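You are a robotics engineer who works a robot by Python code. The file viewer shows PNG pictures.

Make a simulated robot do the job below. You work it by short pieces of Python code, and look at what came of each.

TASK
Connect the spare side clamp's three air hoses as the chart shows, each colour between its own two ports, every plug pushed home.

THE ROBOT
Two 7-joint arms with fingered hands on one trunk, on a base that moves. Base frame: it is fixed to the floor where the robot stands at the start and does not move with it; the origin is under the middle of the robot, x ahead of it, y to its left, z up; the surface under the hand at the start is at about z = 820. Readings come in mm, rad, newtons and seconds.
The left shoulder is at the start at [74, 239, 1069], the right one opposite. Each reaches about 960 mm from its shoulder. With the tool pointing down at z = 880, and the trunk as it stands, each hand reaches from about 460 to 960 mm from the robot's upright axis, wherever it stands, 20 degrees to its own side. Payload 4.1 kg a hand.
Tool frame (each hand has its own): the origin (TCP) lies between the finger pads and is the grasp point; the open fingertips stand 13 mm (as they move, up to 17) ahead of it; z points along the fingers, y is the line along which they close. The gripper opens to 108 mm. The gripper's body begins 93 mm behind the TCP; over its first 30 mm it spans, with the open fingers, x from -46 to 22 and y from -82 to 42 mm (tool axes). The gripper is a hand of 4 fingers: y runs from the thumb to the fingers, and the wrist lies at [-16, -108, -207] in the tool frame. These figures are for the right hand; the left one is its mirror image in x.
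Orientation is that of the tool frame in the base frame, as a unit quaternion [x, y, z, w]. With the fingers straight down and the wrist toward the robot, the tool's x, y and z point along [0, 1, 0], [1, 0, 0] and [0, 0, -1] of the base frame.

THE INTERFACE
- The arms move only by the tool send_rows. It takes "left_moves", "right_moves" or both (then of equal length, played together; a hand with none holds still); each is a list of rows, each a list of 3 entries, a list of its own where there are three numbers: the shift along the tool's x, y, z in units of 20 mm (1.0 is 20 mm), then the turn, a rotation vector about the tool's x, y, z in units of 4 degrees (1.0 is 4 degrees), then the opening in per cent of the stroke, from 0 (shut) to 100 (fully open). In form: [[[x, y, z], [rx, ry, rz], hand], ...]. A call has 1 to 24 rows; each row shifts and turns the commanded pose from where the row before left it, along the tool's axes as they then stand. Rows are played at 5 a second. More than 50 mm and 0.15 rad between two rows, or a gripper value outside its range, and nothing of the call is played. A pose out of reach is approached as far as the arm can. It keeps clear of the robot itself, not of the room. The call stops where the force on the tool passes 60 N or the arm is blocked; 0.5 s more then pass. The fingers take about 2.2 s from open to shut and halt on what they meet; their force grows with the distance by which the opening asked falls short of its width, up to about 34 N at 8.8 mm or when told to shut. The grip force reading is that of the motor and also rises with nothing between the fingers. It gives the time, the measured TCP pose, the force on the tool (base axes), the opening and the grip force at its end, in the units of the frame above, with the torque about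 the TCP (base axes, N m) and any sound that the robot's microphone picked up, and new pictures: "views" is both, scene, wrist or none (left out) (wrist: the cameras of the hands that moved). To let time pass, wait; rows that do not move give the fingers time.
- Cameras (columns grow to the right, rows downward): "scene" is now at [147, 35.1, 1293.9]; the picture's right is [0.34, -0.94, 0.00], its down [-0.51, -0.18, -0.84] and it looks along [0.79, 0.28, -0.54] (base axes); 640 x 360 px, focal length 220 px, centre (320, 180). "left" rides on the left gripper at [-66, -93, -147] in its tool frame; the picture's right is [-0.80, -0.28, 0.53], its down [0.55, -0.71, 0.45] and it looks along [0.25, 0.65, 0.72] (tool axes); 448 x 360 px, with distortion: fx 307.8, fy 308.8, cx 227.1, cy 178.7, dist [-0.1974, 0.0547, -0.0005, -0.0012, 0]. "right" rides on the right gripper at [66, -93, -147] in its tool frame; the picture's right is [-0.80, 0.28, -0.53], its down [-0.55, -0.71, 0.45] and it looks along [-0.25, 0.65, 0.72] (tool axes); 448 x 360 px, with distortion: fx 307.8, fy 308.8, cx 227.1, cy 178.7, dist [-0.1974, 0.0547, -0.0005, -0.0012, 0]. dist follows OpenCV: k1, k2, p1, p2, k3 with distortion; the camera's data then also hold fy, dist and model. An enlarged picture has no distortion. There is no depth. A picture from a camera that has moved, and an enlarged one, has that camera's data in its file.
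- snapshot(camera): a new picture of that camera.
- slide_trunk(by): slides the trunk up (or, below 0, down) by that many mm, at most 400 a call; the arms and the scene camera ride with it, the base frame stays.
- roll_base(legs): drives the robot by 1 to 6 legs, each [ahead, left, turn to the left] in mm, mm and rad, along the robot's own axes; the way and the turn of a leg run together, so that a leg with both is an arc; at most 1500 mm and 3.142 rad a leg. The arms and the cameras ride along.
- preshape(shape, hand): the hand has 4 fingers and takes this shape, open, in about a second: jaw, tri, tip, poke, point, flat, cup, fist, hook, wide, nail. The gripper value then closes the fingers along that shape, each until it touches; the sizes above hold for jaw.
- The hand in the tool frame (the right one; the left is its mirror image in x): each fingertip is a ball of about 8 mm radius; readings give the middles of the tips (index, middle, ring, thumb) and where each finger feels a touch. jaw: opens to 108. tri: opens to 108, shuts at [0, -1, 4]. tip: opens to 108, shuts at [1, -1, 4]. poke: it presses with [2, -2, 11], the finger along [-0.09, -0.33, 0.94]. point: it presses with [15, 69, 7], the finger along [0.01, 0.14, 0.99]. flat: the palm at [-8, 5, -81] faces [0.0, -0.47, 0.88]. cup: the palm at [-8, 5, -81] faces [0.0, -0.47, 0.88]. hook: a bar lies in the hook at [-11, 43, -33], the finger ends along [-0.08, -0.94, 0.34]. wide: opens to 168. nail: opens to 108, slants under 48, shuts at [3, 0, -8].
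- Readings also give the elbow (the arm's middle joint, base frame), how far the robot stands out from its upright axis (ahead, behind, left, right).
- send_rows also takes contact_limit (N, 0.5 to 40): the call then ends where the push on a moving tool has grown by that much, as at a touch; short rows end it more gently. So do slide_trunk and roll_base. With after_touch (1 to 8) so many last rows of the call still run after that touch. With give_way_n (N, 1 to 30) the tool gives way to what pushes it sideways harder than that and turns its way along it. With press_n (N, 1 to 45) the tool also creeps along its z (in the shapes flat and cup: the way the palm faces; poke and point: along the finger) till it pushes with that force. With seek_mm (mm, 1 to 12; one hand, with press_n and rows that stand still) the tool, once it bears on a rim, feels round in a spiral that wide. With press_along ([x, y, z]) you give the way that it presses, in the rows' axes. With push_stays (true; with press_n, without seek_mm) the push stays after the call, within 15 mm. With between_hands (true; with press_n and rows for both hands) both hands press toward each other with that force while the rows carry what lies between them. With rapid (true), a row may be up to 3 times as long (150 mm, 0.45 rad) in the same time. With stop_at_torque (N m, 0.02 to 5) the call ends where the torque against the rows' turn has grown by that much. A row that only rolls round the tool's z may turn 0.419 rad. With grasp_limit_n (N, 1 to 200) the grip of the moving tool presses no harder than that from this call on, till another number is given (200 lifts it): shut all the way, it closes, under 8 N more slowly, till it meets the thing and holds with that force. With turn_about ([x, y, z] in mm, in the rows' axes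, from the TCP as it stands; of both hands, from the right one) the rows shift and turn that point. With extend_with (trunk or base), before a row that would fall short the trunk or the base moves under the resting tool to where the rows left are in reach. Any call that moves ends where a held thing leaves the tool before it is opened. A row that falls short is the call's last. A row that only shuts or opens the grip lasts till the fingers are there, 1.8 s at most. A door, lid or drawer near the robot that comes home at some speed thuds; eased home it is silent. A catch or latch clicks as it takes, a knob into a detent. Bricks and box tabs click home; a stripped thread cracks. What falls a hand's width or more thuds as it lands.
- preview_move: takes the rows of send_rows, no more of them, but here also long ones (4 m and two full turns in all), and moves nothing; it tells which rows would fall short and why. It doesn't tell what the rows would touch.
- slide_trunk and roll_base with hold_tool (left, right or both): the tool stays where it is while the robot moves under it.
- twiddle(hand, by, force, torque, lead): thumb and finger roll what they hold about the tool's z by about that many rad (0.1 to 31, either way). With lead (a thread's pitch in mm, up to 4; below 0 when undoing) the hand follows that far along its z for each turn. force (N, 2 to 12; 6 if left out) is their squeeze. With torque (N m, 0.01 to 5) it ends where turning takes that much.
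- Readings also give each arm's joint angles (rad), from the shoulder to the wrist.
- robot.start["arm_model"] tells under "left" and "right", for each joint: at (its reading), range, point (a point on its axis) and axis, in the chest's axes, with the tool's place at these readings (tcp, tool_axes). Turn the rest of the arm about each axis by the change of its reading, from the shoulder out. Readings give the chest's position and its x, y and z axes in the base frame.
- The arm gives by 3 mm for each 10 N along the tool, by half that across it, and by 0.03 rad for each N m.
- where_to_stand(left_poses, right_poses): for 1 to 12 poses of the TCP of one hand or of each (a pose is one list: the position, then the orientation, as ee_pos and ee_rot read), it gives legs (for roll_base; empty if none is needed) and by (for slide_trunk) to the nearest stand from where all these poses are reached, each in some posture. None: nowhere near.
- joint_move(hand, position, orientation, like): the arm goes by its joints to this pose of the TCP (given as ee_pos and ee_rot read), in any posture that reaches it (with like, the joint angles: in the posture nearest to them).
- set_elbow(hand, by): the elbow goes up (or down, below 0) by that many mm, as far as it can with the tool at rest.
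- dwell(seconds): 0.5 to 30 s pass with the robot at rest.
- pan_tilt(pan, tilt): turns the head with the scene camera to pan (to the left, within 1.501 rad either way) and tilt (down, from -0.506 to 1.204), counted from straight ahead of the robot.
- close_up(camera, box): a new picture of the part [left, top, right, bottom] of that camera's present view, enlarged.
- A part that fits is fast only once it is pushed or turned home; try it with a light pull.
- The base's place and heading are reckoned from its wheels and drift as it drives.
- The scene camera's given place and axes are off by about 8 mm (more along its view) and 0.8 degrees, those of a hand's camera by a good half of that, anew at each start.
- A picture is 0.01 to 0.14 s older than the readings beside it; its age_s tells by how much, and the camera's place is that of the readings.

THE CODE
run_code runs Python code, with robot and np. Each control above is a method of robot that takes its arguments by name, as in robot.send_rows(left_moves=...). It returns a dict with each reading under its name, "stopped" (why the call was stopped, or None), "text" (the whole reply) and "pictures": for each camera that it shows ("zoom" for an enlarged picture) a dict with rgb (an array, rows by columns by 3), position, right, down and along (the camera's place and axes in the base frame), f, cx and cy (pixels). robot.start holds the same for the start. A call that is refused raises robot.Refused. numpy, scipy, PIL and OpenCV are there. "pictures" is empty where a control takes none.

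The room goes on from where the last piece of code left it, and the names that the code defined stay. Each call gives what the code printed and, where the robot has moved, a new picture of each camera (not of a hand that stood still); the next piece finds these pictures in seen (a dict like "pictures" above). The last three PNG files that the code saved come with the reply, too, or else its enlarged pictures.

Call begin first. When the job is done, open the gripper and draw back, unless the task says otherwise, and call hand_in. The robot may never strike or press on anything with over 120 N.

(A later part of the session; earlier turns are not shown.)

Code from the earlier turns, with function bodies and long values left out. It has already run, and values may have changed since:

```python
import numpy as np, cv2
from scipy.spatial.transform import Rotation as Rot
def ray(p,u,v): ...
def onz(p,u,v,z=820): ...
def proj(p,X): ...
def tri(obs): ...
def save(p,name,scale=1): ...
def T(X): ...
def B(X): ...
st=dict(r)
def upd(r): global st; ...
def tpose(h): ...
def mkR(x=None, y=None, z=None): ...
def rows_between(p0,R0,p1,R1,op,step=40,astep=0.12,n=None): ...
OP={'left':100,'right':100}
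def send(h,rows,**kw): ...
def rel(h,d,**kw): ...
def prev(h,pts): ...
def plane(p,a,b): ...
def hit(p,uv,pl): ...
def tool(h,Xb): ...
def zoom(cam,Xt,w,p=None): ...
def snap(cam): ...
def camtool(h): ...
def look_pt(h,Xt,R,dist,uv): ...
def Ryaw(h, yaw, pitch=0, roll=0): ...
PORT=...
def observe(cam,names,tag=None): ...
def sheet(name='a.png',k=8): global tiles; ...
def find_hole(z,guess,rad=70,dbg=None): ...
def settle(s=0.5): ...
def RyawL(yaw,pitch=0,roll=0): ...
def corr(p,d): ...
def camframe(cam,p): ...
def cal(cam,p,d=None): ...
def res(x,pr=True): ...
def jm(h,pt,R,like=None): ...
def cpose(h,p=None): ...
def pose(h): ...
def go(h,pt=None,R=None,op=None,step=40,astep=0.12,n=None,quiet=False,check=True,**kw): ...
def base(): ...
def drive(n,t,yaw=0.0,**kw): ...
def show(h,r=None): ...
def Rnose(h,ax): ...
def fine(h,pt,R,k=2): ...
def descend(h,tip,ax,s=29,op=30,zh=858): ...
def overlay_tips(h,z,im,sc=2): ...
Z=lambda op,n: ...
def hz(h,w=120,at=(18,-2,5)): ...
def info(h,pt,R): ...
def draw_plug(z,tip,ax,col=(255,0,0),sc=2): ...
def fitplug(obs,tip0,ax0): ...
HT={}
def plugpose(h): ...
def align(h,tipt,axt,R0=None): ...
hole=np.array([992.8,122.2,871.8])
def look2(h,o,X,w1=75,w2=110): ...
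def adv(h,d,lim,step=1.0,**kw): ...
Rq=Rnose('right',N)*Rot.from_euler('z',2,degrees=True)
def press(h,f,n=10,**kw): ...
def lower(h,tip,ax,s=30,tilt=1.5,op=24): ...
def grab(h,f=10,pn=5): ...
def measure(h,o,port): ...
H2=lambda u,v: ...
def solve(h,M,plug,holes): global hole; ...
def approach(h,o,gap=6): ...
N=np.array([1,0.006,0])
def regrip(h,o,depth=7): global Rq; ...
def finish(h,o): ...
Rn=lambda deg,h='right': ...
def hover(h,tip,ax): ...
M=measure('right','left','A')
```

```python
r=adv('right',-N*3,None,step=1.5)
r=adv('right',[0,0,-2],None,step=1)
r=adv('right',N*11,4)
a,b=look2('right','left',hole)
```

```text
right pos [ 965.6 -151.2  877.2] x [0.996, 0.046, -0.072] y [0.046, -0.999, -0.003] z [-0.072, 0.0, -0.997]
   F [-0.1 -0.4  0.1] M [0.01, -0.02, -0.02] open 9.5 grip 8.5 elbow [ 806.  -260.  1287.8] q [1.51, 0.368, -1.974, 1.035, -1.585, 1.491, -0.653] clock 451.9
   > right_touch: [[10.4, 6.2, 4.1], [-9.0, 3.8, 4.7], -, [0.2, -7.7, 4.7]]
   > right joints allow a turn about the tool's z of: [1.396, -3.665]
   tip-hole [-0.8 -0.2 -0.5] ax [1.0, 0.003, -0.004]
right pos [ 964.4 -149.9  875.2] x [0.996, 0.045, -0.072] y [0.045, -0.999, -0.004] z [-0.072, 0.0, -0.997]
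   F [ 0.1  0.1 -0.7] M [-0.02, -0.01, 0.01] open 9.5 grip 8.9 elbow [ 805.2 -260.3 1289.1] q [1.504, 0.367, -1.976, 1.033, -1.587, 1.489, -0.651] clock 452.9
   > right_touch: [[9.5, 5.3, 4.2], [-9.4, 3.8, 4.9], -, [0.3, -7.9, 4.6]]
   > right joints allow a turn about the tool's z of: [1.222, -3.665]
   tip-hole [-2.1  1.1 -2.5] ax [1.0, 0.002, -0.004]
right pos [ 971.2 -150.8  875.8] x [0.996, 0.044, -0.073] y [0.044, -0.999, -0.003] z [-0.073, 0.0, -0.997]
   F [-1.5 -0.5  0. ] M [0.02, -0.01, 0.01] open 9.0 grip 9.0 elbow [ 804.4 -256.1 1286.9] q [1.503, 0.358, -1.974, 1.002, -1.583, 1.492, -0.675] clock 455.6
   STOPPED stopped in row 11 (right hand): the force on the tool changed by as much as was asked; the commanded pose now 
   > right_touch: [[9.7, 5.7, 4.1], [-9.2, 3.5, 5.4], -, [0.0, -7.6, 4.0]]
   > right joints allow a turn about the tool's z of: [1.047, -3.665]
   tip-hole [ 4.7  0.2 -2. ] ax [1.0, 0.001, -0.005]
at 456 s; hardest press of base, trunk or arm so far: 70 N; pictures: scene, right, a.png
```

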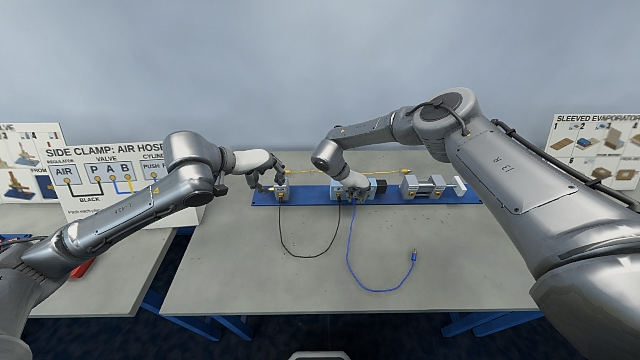

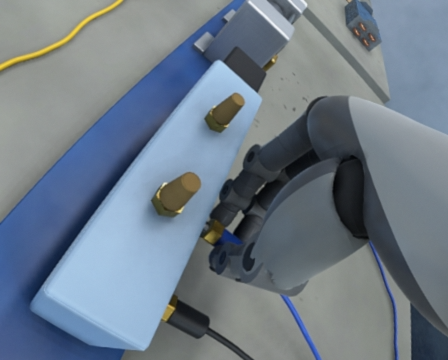

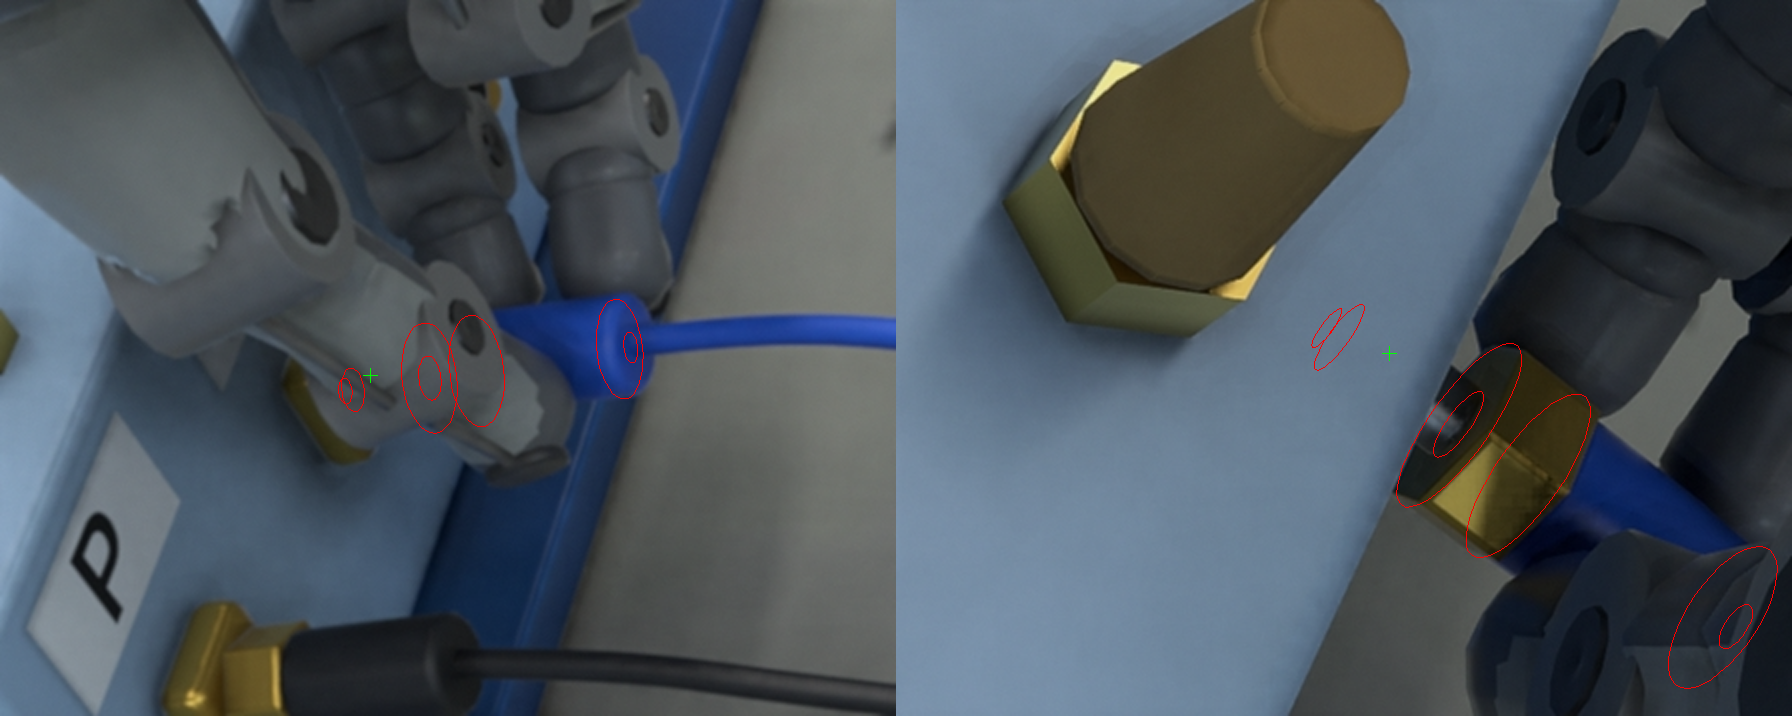

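```python
r=adv('right',N*7,7)
a,b=look2('right','left',hole)
```

```text
right pos [ 976.9 -150.9  875.4] x [0.996, 0.045, -0.076] y [0.045, -0.999, -0.002] z [-0.076, -0.002, -0.997]
   F [-6.7 -0.3  0. ] M [0.01, 0.03, 0.03] open 9.5 grip 8.5 elbow [ 802.4 -256.2 1281.7] q [1.497, 0.349, -1.97, 0.967, -1.581, 1.494, -0.703] clock 457.7
   > right_touch: [[9.8, 6.4, 4.5], [-9.3, 4.6, 5.3], -, [-0.2, -8.3, 5.2]]
   > right joints allow a turn about the tool's z of: [0.873, -3.665]
   tip-hole [10.4  0.  -2.4] ax [1.0, 0.002, -0.009]
at 458 s; hardest press of base, trunk or arm so far: 70 N; pictures: scene, right, a.png
```

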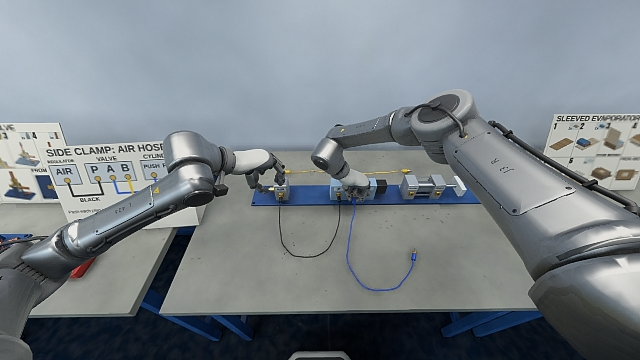

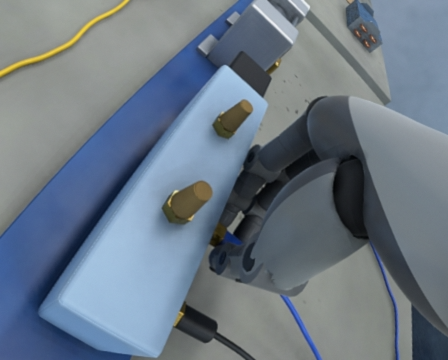

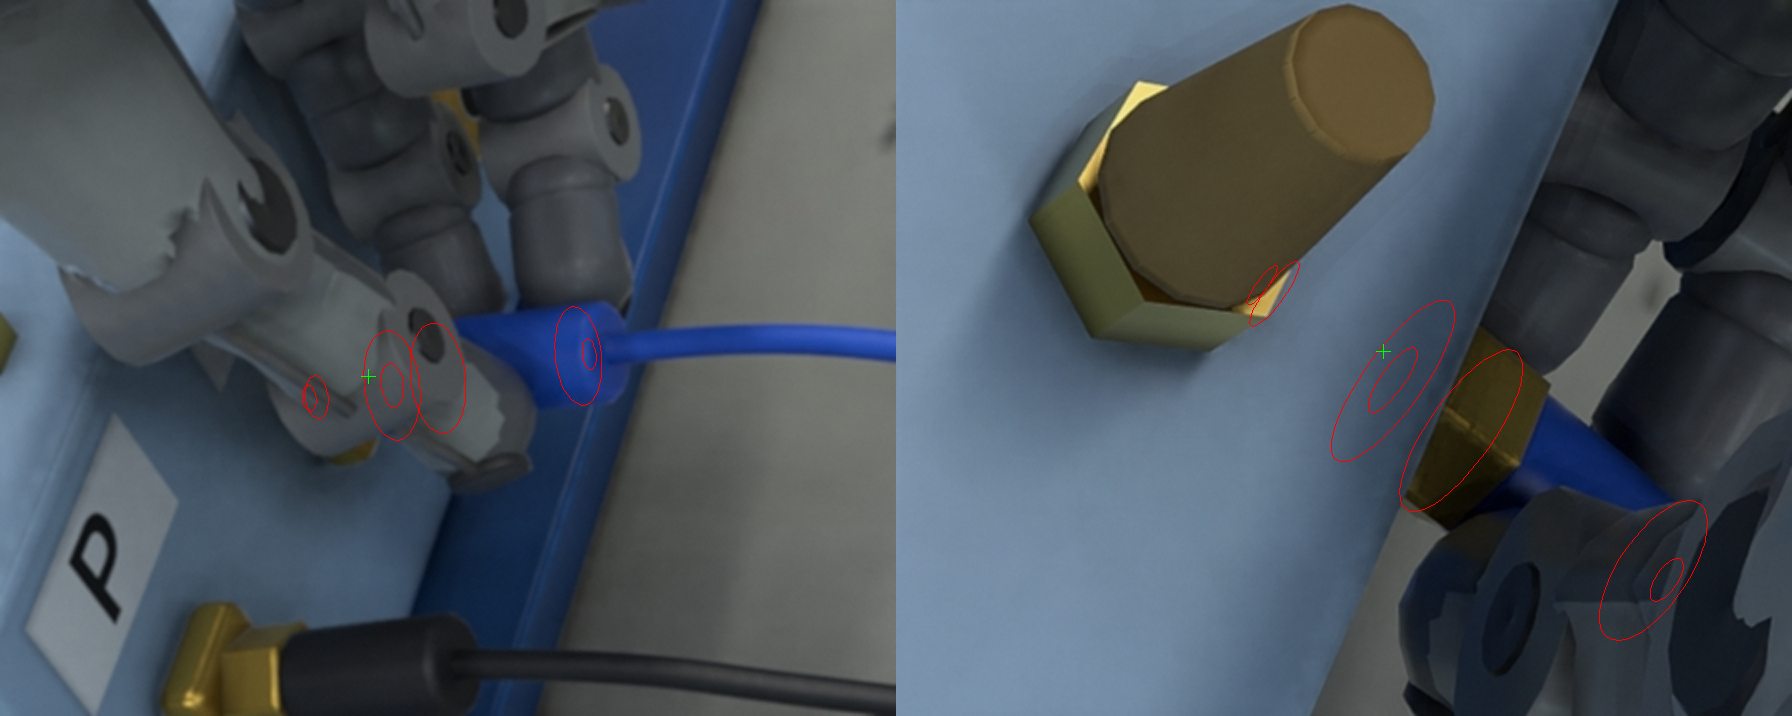

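```python
def regrip(h,o,depth=7,zc=-0.5):
    global Rq
    s=1 if h=='right' else -1
    adv(h,-N*2.5,None,step=2)
    r=send(h,Z(20,2));OP[h]=20;settle()
    Rq=Rnose(h,N)*Rot.from_euler('z',1.2*s,degrees=True)
    pt=hole+N*(depth-31)+np.array([0,-1.0*s,zc])
    go(h,pt,Rq,step=2,astep=0.03,contact_limit=4,quiet=True);settle()
    e=(tpose(h)[0]+T(st[h+'_ee_pos']))/2-pt;print('err',e)
    if np.linalg.norm(e)>1.8: adv(h,-e*0.7,4,step=2)
    return close_light(h,o,depth)
def close_light(h,o,depth=7):
    r=send(h,Z(0,5),grasp_limit_n=12);OP[h]=0;show(h,r);print(st[h+'_fingertips'])
    p,R=pose(h);HT[h]=(tool(h,B(hole+N*depth)),R.inv().apply(B(N)));print(HT[h])
    return look2(h,o,hole)
hole[2]=872.0
a,b=regrip('right','left',7.3)
```

```text
right pos [ 976.4 -151.4  877.6] x [0.996, 0.045, -0.074] y [0.045, -0.999, -0.003] z [-0.074, -0.001, -0.997]
   F [-2.1 -0.6 -1.2] M [-0.0, -0.01, -0.02] open 9.7 grip 9.1 elbow [ 804.3 -253.6 1283.4] q [1.499, 0.351, -1.972, 0.977, -1.583, 1.492, -0.695] clock 458.6
   > right_touch: [[10.3, 6.2, 4.0], [-9.2, 3.9, 4.7], -, [-0.4, -8.3, 4.7]]
   > right joints allow a turn about the tool's z of: [1.047, -3.665]
   tip-hole [ 9.9 -0.4  0.9] ax [1.0, 0.002, -0.006]
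err [ 0.4  2.9 -1.8]
right pos [ 969.9 -152.3  872.3] x [1.0, -0.014, -0.0] y [-0.014, -1.0, 0.002] z [-0.0, -0.002, -1.0]
   F [-0.5  0.8 -0.2] M [0.01, 0.01, -0.05] open 22.6 grip 0.0 elbow [ 804.9 -258.6 1284.5] q [1.501, 0.36, -1.981, 1.03, -1.606, 1.473, -0.555] clock 463.6
   > right joints allow a turn about the tool's z of: [3.665, -3.665]
   tip-hole [ 3.7 -3.1 -2.3] ax [0.996, -0.057, 0.068]
right pos [ 969.9 -152.4  872. ] x [1.0, -0.014, -0.001] y [-0.014, -1.0, 0.002] z [-0.001, -0.002, -1.0]
   F [-0.  -0.1 -0.1] M [0.04, -0.02, 0.04] open 9.2 grip 11.9 elbow [ 804.9 -258.6 1284.5] q [1.501, 0.36, -1.981, 1.03, -1.606, 1.473, -0.555] clock 465.7
   > right_mean force: [0.04, -0.25, 0.0]
   > right_touch: [[10.0, 3.0, 2.8], [-9.1, 1.5, 2.9], -, [0.3, -10.7, 2.5]]
   > right joints allow a turn about the tool's z of: [3.665, -3.665]
[[9.0, 8.3, 4.0], [-8.9, 7.8, 4.6], [-27.0, -6.9, -68.2], [-0.3, -15.8, 3.6]]
(array([32.7, -2.8, -0.1]), array([ 1., -0., -0.]))
at 466 s; hardest press of base, trunk or arm so far: 70 N; pictures: scene, right, a.png
```

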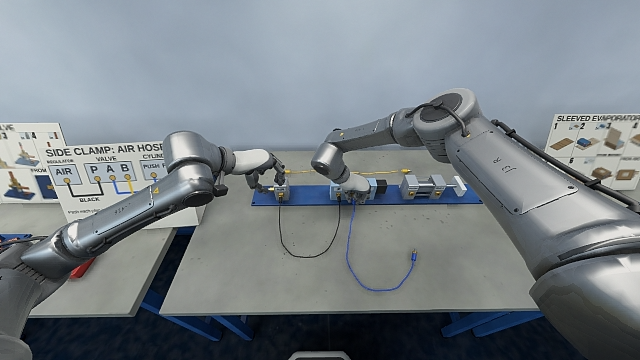

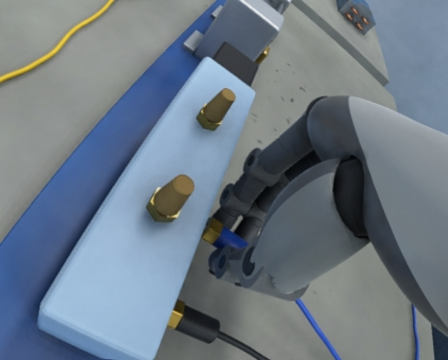

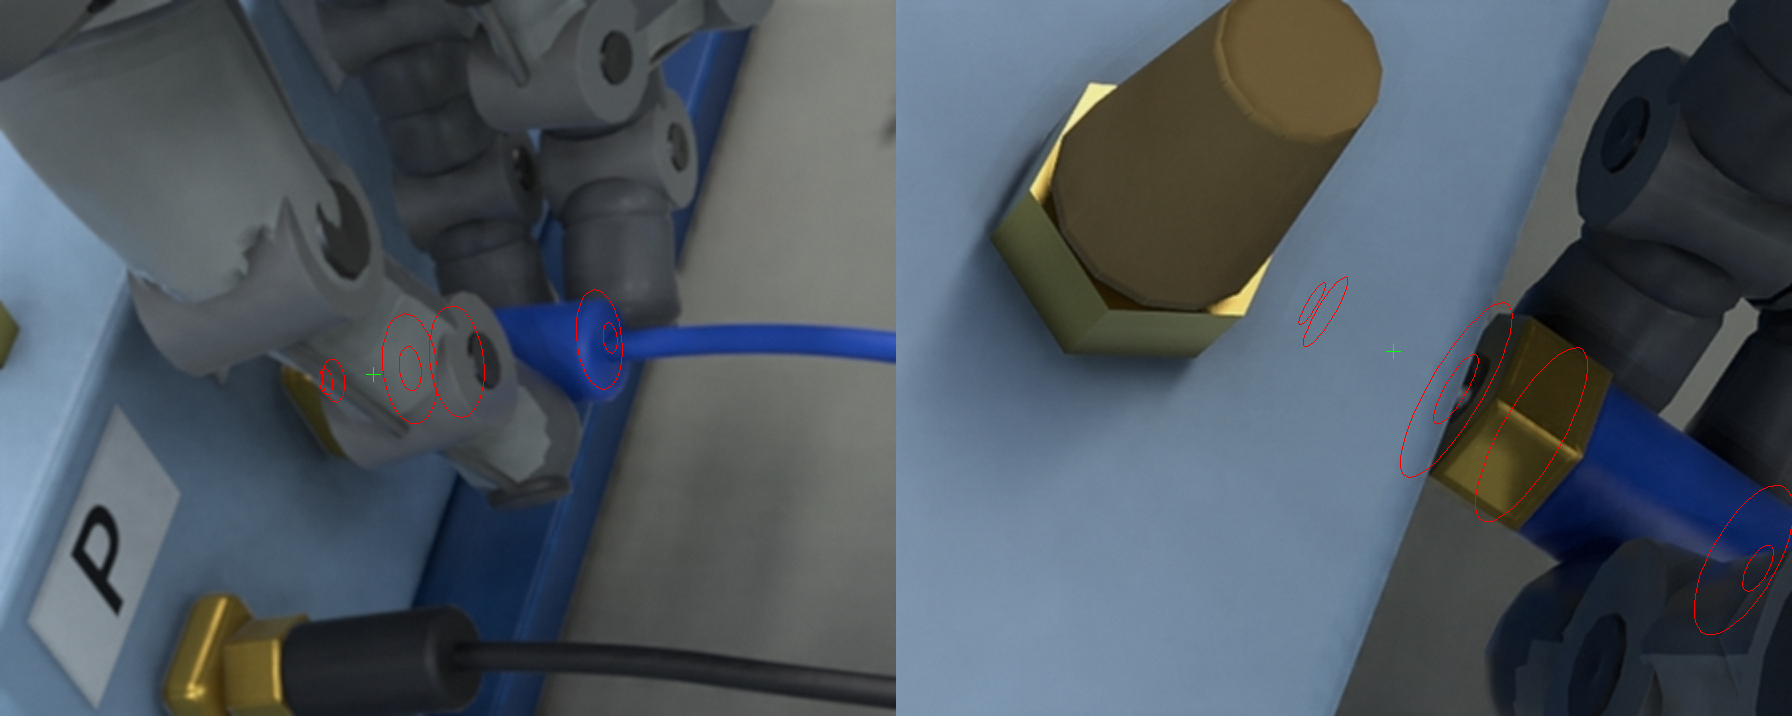

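```python
r=send('right',Z(0,3),grasp_limit_n=25);show('right',r)
r=adv('right',N*14,28)
a,b=look2('right','left',hole)
```

```text
right pos [ 969.8 -152.5  872. ] x [1.0, -0.014, -0.001] y [-0.014, -1.0, 0.002] z [-0.001, -0.002, -1.0]
   F [-0.9 -0.8 -0.3] M [-0.02, 0.04, 0.07] open 6.9 grip 24.7 elbow [ 804.9 -258.6 1284.5] q [1.501, 0.36, -1.981, 1.03, -1.606, 1.473, -0.555] clock 466.8
   > right_mean force: [-0.2, -0.24, 0.17]
   > right_touch: [[10.2, 3.9, 3.0], [-10.8, 2.5, 3.4], -, [-0.7, -11.0, 2.2]]
   > right joints allow a turn about the tool's z of: [3.665, -3.665]
right pos [ 978.2 -152.4  869.8] x [1.0, -0.01, -0.01] y [-0.01, -1.0, 0.002] z [-0.01, -0.002, -1.0]
   F [-19.1   0.    0.4] M [-0.03, 0.04, 0.07] open 5.9 grip 25.2 elbow [ 804.9 -252.8 1279.3] q [1.491, 0.346, -1.979, 0.974, -1.6, 1.477, -0.602] clock 470.3
   > right_touch: [[10.2, 3.0, 3.0], [-8.9, 2.6, 3.8], -, [0.2, -9.2, 2.0]]
   > right joints allow a turn about the tool's z of: [1.047, -3.665]
   > heard: snap
   tip-hole [15.7  0.2 -2.4] ax [1.0, 0.01, -0.009]
at 470 s; hardest press of base, trunk or arm so far: 70 N; pictures: scene, right, a.png
```

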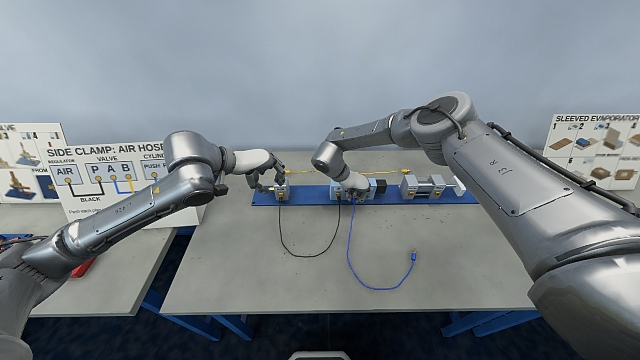

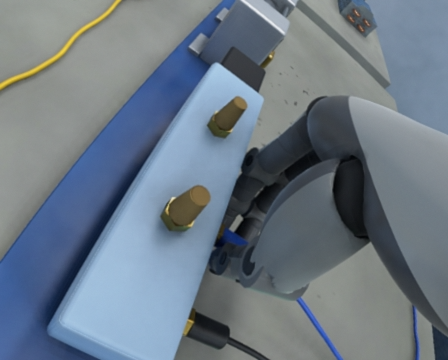

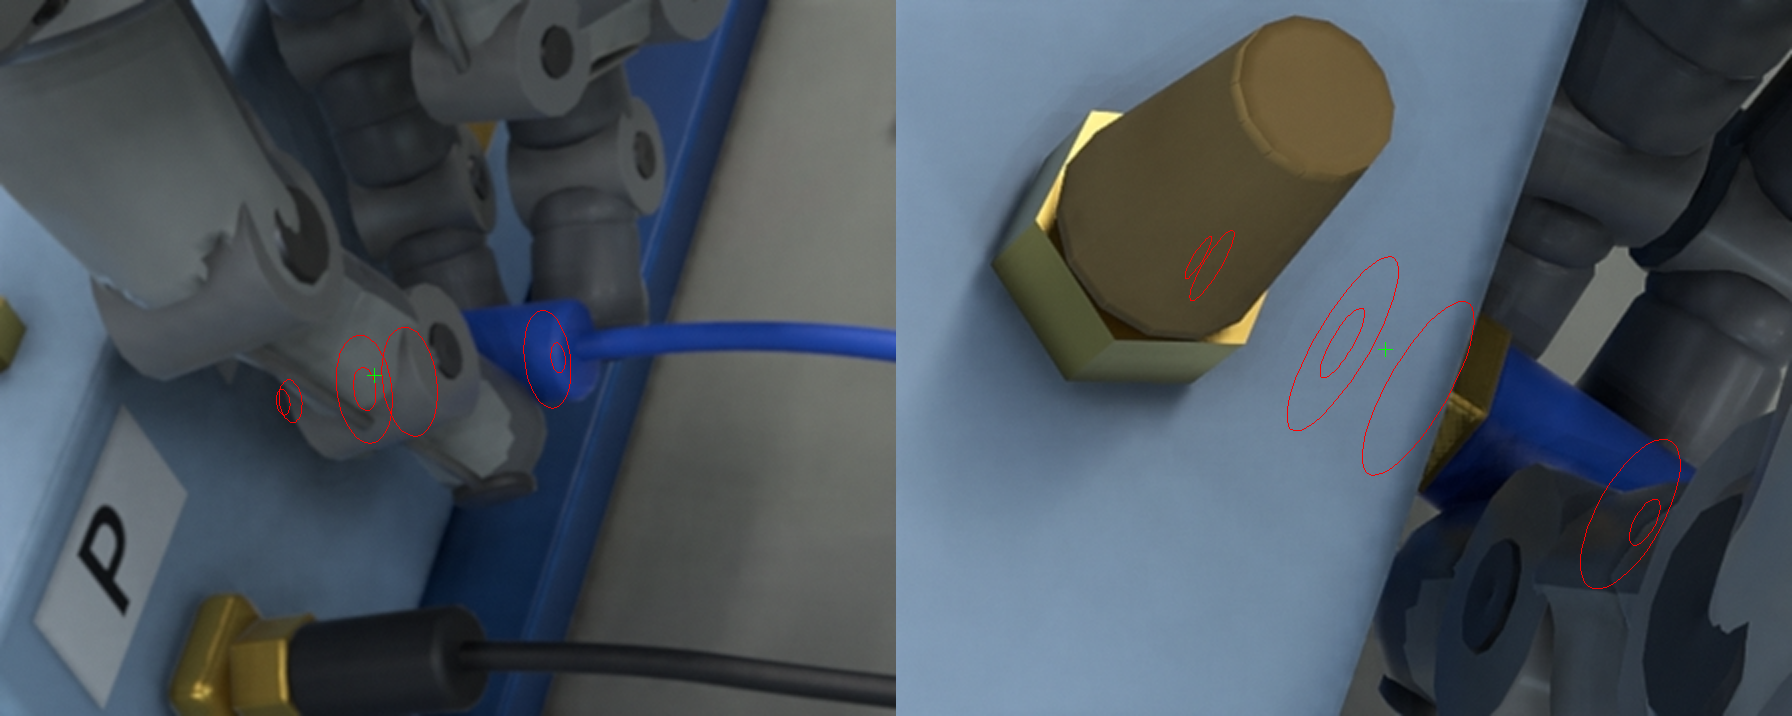

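```python
finish('right','left')
```

```text
right pos [ 976.4 -152.6  870.3] x [1.0, -0.012, -0.002] y [-0.012, -1.0, 0.002] z [-0.002, -0.002, -1.0]
   F [-3.1  0.5 -0.1] M [-0.01, 0.0, 0.02] open 5.9 grip 25.0 elbow [ 803.7 -256.8 1281.4] q [1.496, 0.354, -1.979, 1.002, -1.604, 1.473, -0.578] clock 472.0
   > right_touch: [[10.7, 2.9, 3.0], [-9.7, 3.2, 3.1], -, [-0.1, -10.0, 2.3]]
   > right joints allow a turn about the tool's z of: [3.665, -3.665]
   tip-hole [13.9 -0.1 -1.7] ax [1.0, 0.008, -0.002]
right pos [ 977.1 -151.8  870.7] x [1.0, -0.012, 0.001] y [-0.012, -1.0, 0.002] z [0.001, -0.002, -1.0]
   F [ 4.6 -0.5 -0.7] M [0.0, 0.06, 0.0] open 5.5 grip 25.1 elbow [ 805.7 -260.7 1283.5] q [1.499, 0.358, -1.979, 1.014, -1.606, 1.473, -0.567] clock 473.1
   > right_touch: [[10.8, 2.9, 3.2], [-8.9, 3.4, 2.7], -, [-0.2, -9.4, 2.2]]
   > right joints allow a turn about the tool's z of: [3.665, -3.665]
   tip-hole [14.6  0.8 -1.2] ax [1.0, 0.008, 0.001]
pull [ 4.6  0.3 -0.1]
right pos [ 976.5 -153.1  870.7] x [1.0, -0.012, -0.002] y [-0.012, -1.0, 0.002] z [-0.002, -0.002, -1.0]
   F [-3.8 -0.  -0.2] M [-0.01, 0.03, 0.04] open 6.0 grip 24.9 elbow [ 804.2 -259.2 1282.4] q [1.497, 0.354, -1.977, 1.004, -1.604, 1.475, -0.578] clock 475.0
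   > right_touch: [[11.3, 3.7, 2.4], [-10.1, 2.1, 2.9], -, [-0.1, -10.3, 2.6]]
   > right joints allow a turn about the tool's z of: [3.665, -3.665]
   tip-hole [13.9 -0.6 -1.3] ax [1.0, 0.008, -0.001]
at 480 s; hardest press of base, trunk or arm so far: 70 N; pictures: scene, right, a.png
```

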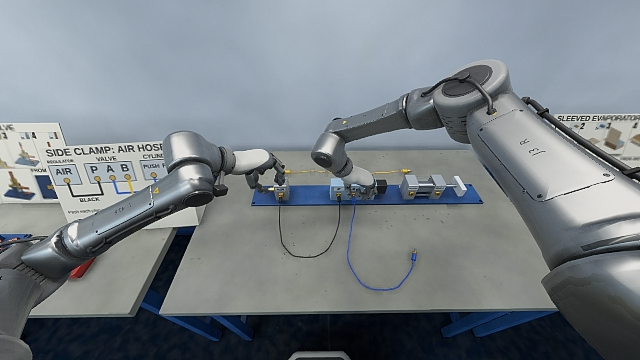

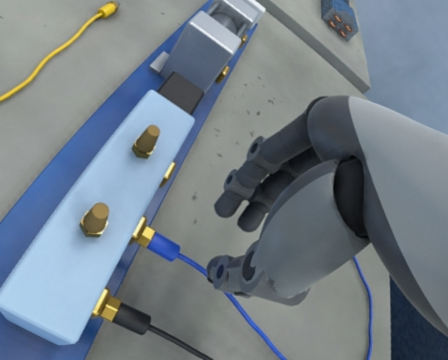

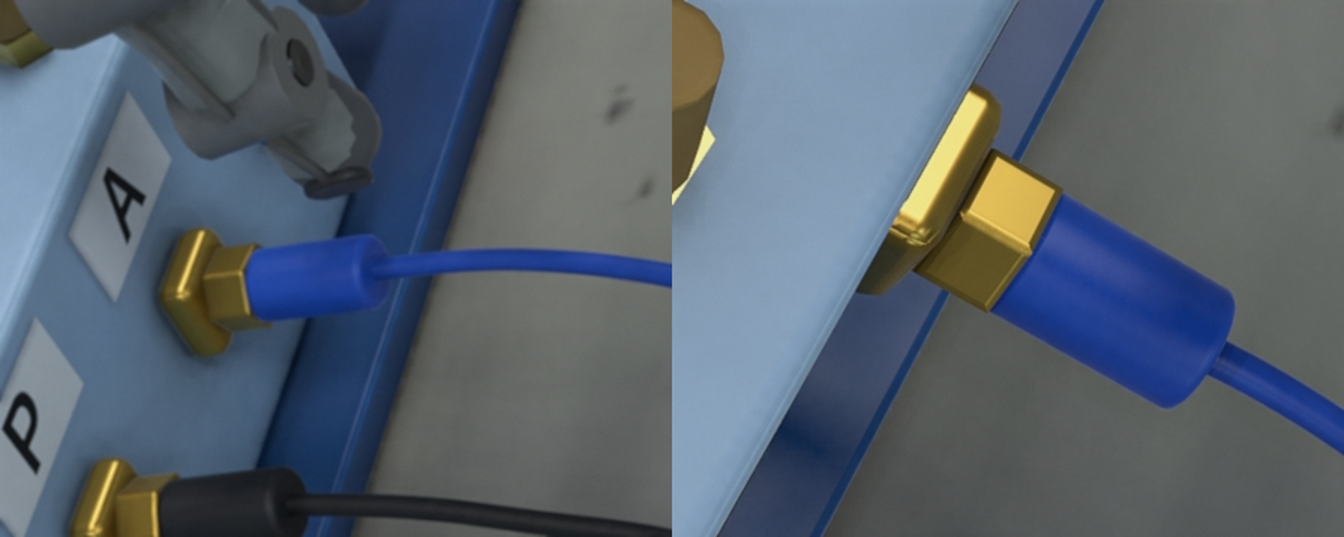

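```python
go('right',[850,-330,1030],Rn(-30),step=25,quiet=True)
r=drive(332,-238);settle()
tiles=[];OBS=[];observe('scene',['B','PUSH','PULL'],'s')
for cam,n,z,cc,t in OBS: X=T(onz(cal(cam,z),*cc,PORT[n][2]));print(cam,n,X,PORT[n]);PORT[n]=X
zs=cal('scene',zoom('scene',[780,-328,828],64));save(zs,'a.png')
```

```text
base [331.17, -242.515, -0.001] None chest [ 336.8 -245.3 1305. ]
scene B [ 996.4 -207.1  872.3] [ 995.6 -204.9  872.3]
scene PUSH [ 998.8 -372.5  871. ] [ 997.8 -370.9  871. ]
scene PULL [ 999.8 -472.8  870.7] [ 998.8 -471.7  870.7]
at 486 s; hardest press of base, trunk or arm so far: 70 N; pictures: scene, right, left, a.png
```

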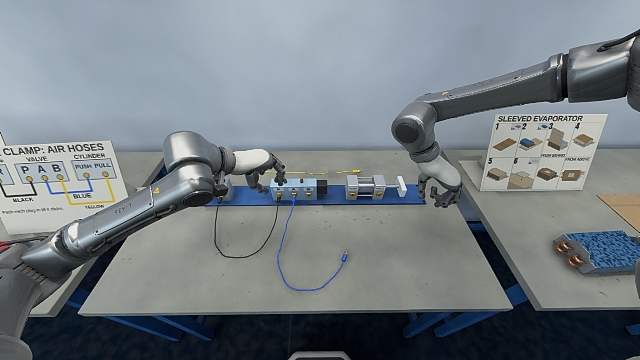

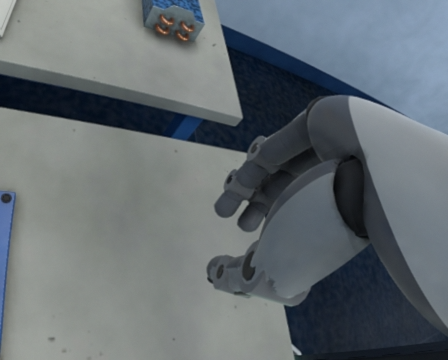

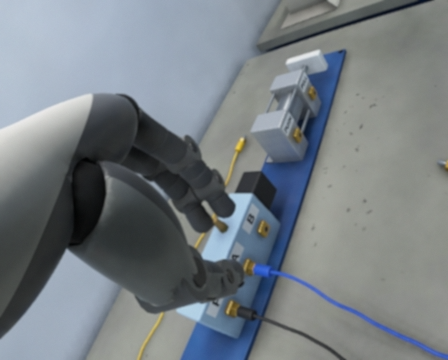

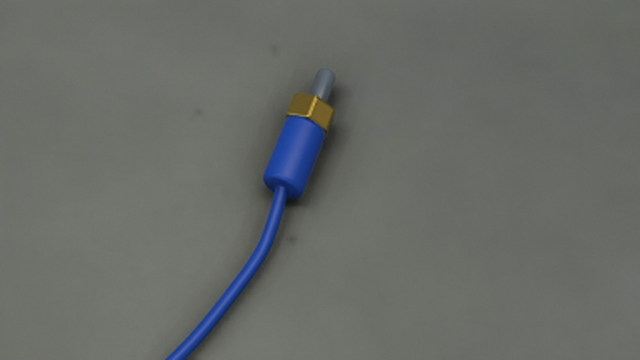

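```python
PV=tpose('left')[0];RV=pose('left')[1]
go('left',PV+[-10,90,40],RV,step=25,quiet=True)
tip=T(onz(zs,326,74,829));rear=T(onz(zs,282,187,829));print(tip,rear,np.linalg.norm(tip-rear))
ax=(tip-rear)/np.linalg.norm(tip-rear)
z=hover('right',tip,ax)
```

```text
[ 803.  -339.5  829. ] [ 765.1 -322.1  829. ] 41.679413035680334
right pos [ 775.8 -328.   865.2] x [0.91, -0.414, 0.001] y [-0.414, -0.91, 0.002] z [-0.0, -0.003, -1.0]
   F [ 0.3  0.1 -0.2] M [0.04, -0.01, -0.02] open 31.8 grip 0.0 elbow [ 806.5 -486.1 1273.1] q [1.47, 0.36, -1.953, 1.496, -1.428, 1.501, 0.244] clock 492.6
   > right joints allow a turn about the tool's z of: [2.967, -2.269]
at 493 s; hardest press of base, trunk or arm so far: 70 N; pictures: scene, right, left, a.png
```

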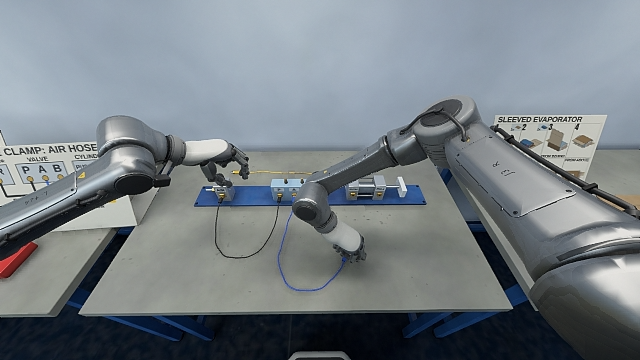

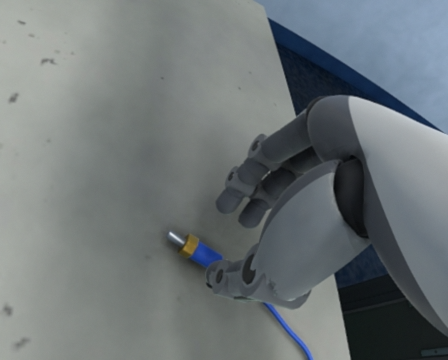

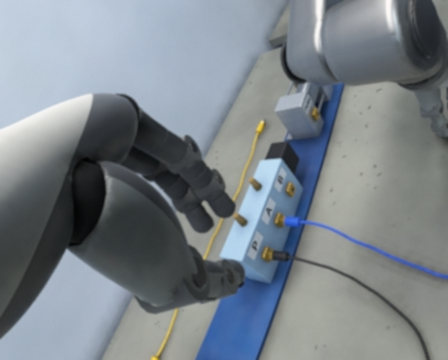

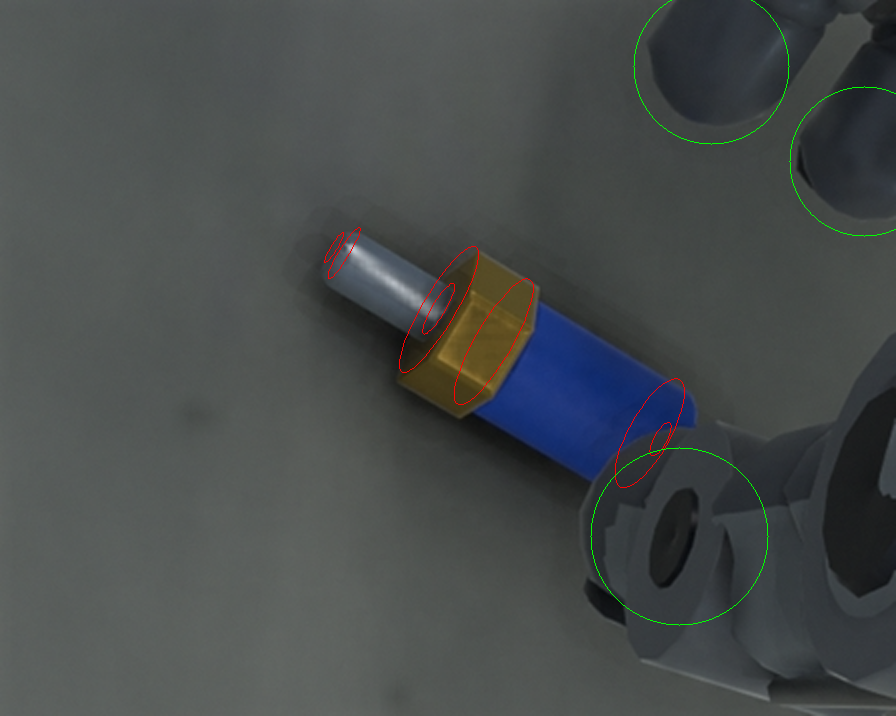

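```python
tip=T(onz(z,*H2(336,254),829));rear=T(onz(z,*H2(664,444),829));print(tip,rear,np.linalg.norm(tip-rear))
ax=(tip-rear)/np.linalg.norm(tip-rear)
z=lower('right',tip,ax,s=29.0,tilt=1.0)
```

```text
[ 802.7 -338.7  829. ] [ 764.3 -321.4  829. ] 42.11455453515872
right pos [ 778.7 -327.7  834.4] x [0.908, -0.418, -0.002] y [-0.418, -0.908, -0.019] z [0.006, 0.018, -1.0]
   F [ 0.1 -0.1 -0.1] M [0.03, 0.03, 0.01] open 25.9 grip 0.0 elbow [ 802.8 -483.  1254. ] q [1.419, 0.339, -1.97, 1.44, -1.463, 1.459, 0.223] clock 497.0
   STOPPED stopped in row 9 (right hand): the force on the tool changed by as much as was asked; the commanded pose now l
   > right joints allow a turn about the tool's z of: [5.236, -2.269]
tip in tool [26.4  0.   5.3]
at 497 s; hardest press of base, trunk or arm so far: 70 N; pictures: scene, right, a.png
```

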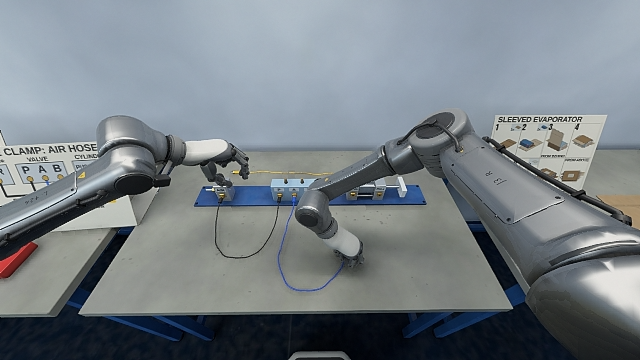

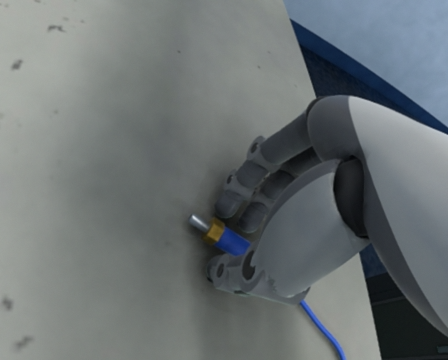

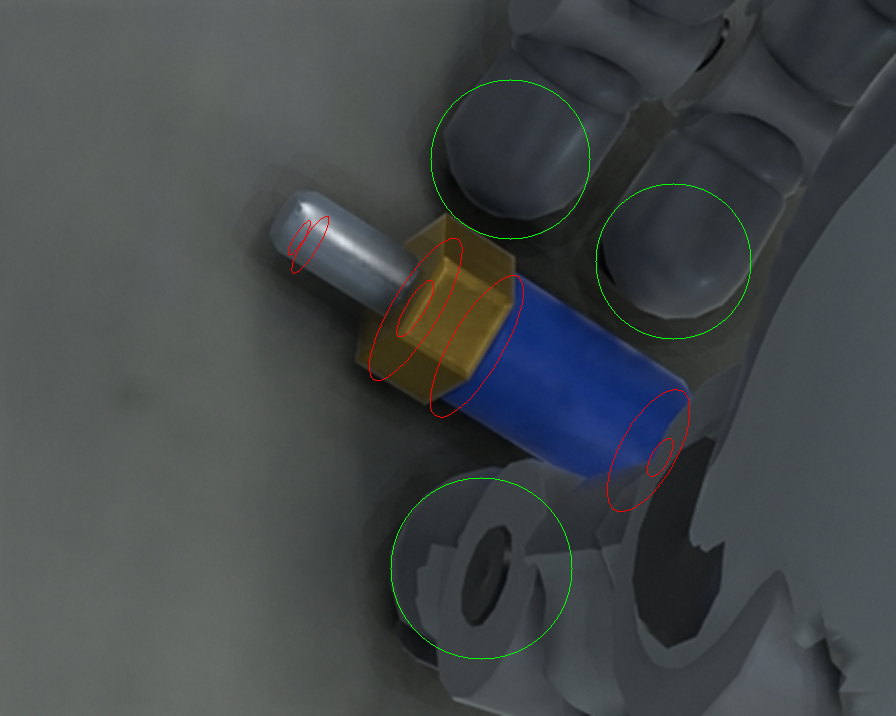

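```python
grab('right',f=9,pn=6)
```

```text
right pos [ 777.1 -328.   833.8] x [0.909, -0.416, 0.0] y [-0.416, -0.909, -0.015] z [0.007, 0.014, -1.0]
   F [ 1.2 -0.5  8.2] M [-0.22, -0.05, 0.03] open 26.0 grip 0.0 elbow [ 800.  -485.3 1252. ] q [1.417, 0.337, -1.972, 1.436, -1.464, 1.463, 0.222] clock 497.9
   > right_mean force: [0.99, -0.7, 5.43]
   > right_touch: [[11.1, 19.3, 13.5], -, -, -]
   > right joints allow a turn about the tool's z of: [5.411, -2.269]
right pos [ 776.8 -327.9  834.6] x [0.909, -0.417, -0.001] y [-0.417, -0.909, -0.017] z [0.006, 0.015, -1.0]
   F [ 0.2 -0.8  5.4] M [-0.05, 0.0, -0.01] open 7.0 grip 9.2 elbow [ 801.6 -485.8 1254.5] q [1.419, 0.34, -1.97, 1.443, -1.463, 1.461, 0.225] clock 500.6
   > right_mean force: [-0.02, -1.32, 5.7]
   > right_touch: [[8.2, 7.8, 7.7], [-8.9, 5.5, 5.7], -, [0.4, -7.9, 5.0]]
   > right joints allow a turn about the tool's z of: [5.236, -2.269]
[[9.4, 12.5, 4.6], [-9.1, 11.0, 4.1], [-27.4, -5.0, -70.8], [-0.1, -12.8, 3.1]]
right pos [ 777.8 -327.   845.7] x [0.909, -0.416, -0.002] y [-0.416, -0.909, -0.021] z [0.007, 0.02, -1.0]
   F [ 1.   0.4 -0.5] M [0.04, 0.0, 0.01] open 6.8 grip 9.0 elbow [ 803.  -489.6 1261.6] q [1.438, 0.353, -1.96, 1.47, -1.454, 1.47, 0.232] clock 503.6
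   > right_mean force: [-0.22, 0.37, 0.06]
   > right_touch: [[9.6, 7.0, 7.9], [-8.7, 5.5, 6.1], -, [-0.5, -6.7, 5.4]]
[[9.4, 12.5, 4.6], [-9.1, 11.0, 4.1], [-27.4, -5.0, -70.8], [-0.1, -12.8, 3.1]]
at 504 s; hardest press of base, trunk or arm so far: 70 N; pictures: scene, right, a.png
```

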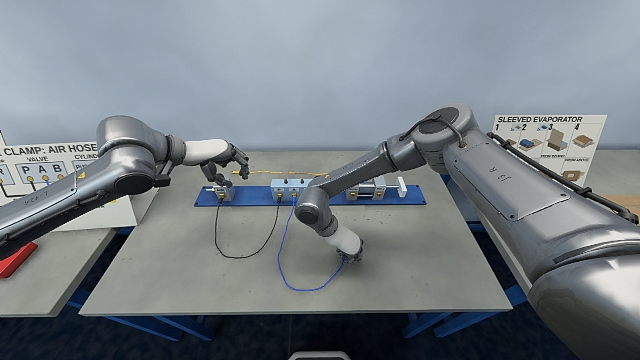

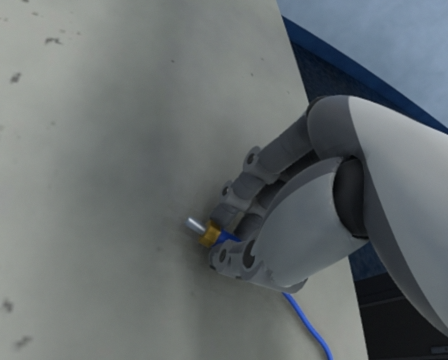

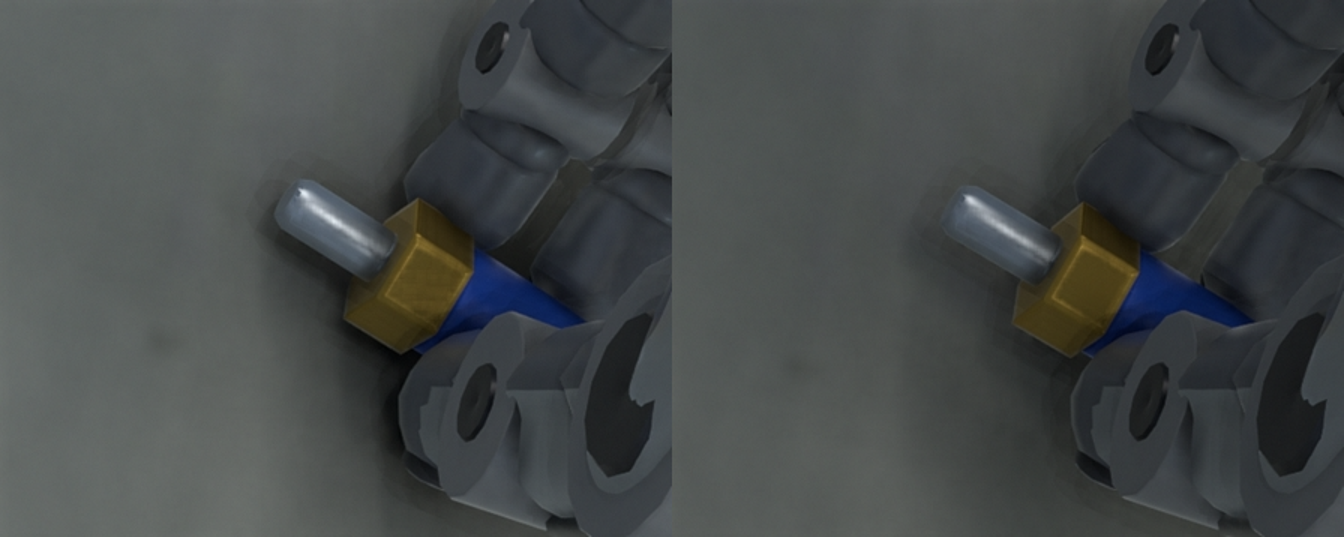

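```python
r=go('right',[908,-372,882],Rn(0),step=12,astep=0.08,quiet=True)
go('left',PV,RV,step=25,quiet=True);r=settle();show('right',r)
M=measure('right','left','PUSH')
```

```text
right pos [ 908.6 -370.8  882.8] x [1.0, 0.002, 0.001] y [0.002, -1.0, 0.006] z [0.001, -0.006, -1.0]
   F [0.5 0.3 0. ] M [-0.01, 0.03, -0.02] open 8.3 grip 9.0 elbow [ 806.  -497.4 1311.1] q [1.548, 0.415, -2.004, 1.318, -1.611, 1.473, -0.344] clock 508.3
   > right_mean force: [-0.15, 0.18, -0.27]
   > right_touch: [[9.4, 7.0, 6.9], [-9.1, 5.0, 5.0], -, [0.1, -6.6, 5.4]]
at 508 s; hardest press of base, trunk or arm so far: 70 N; pictures: scene, right, left, a.png, b.png
```

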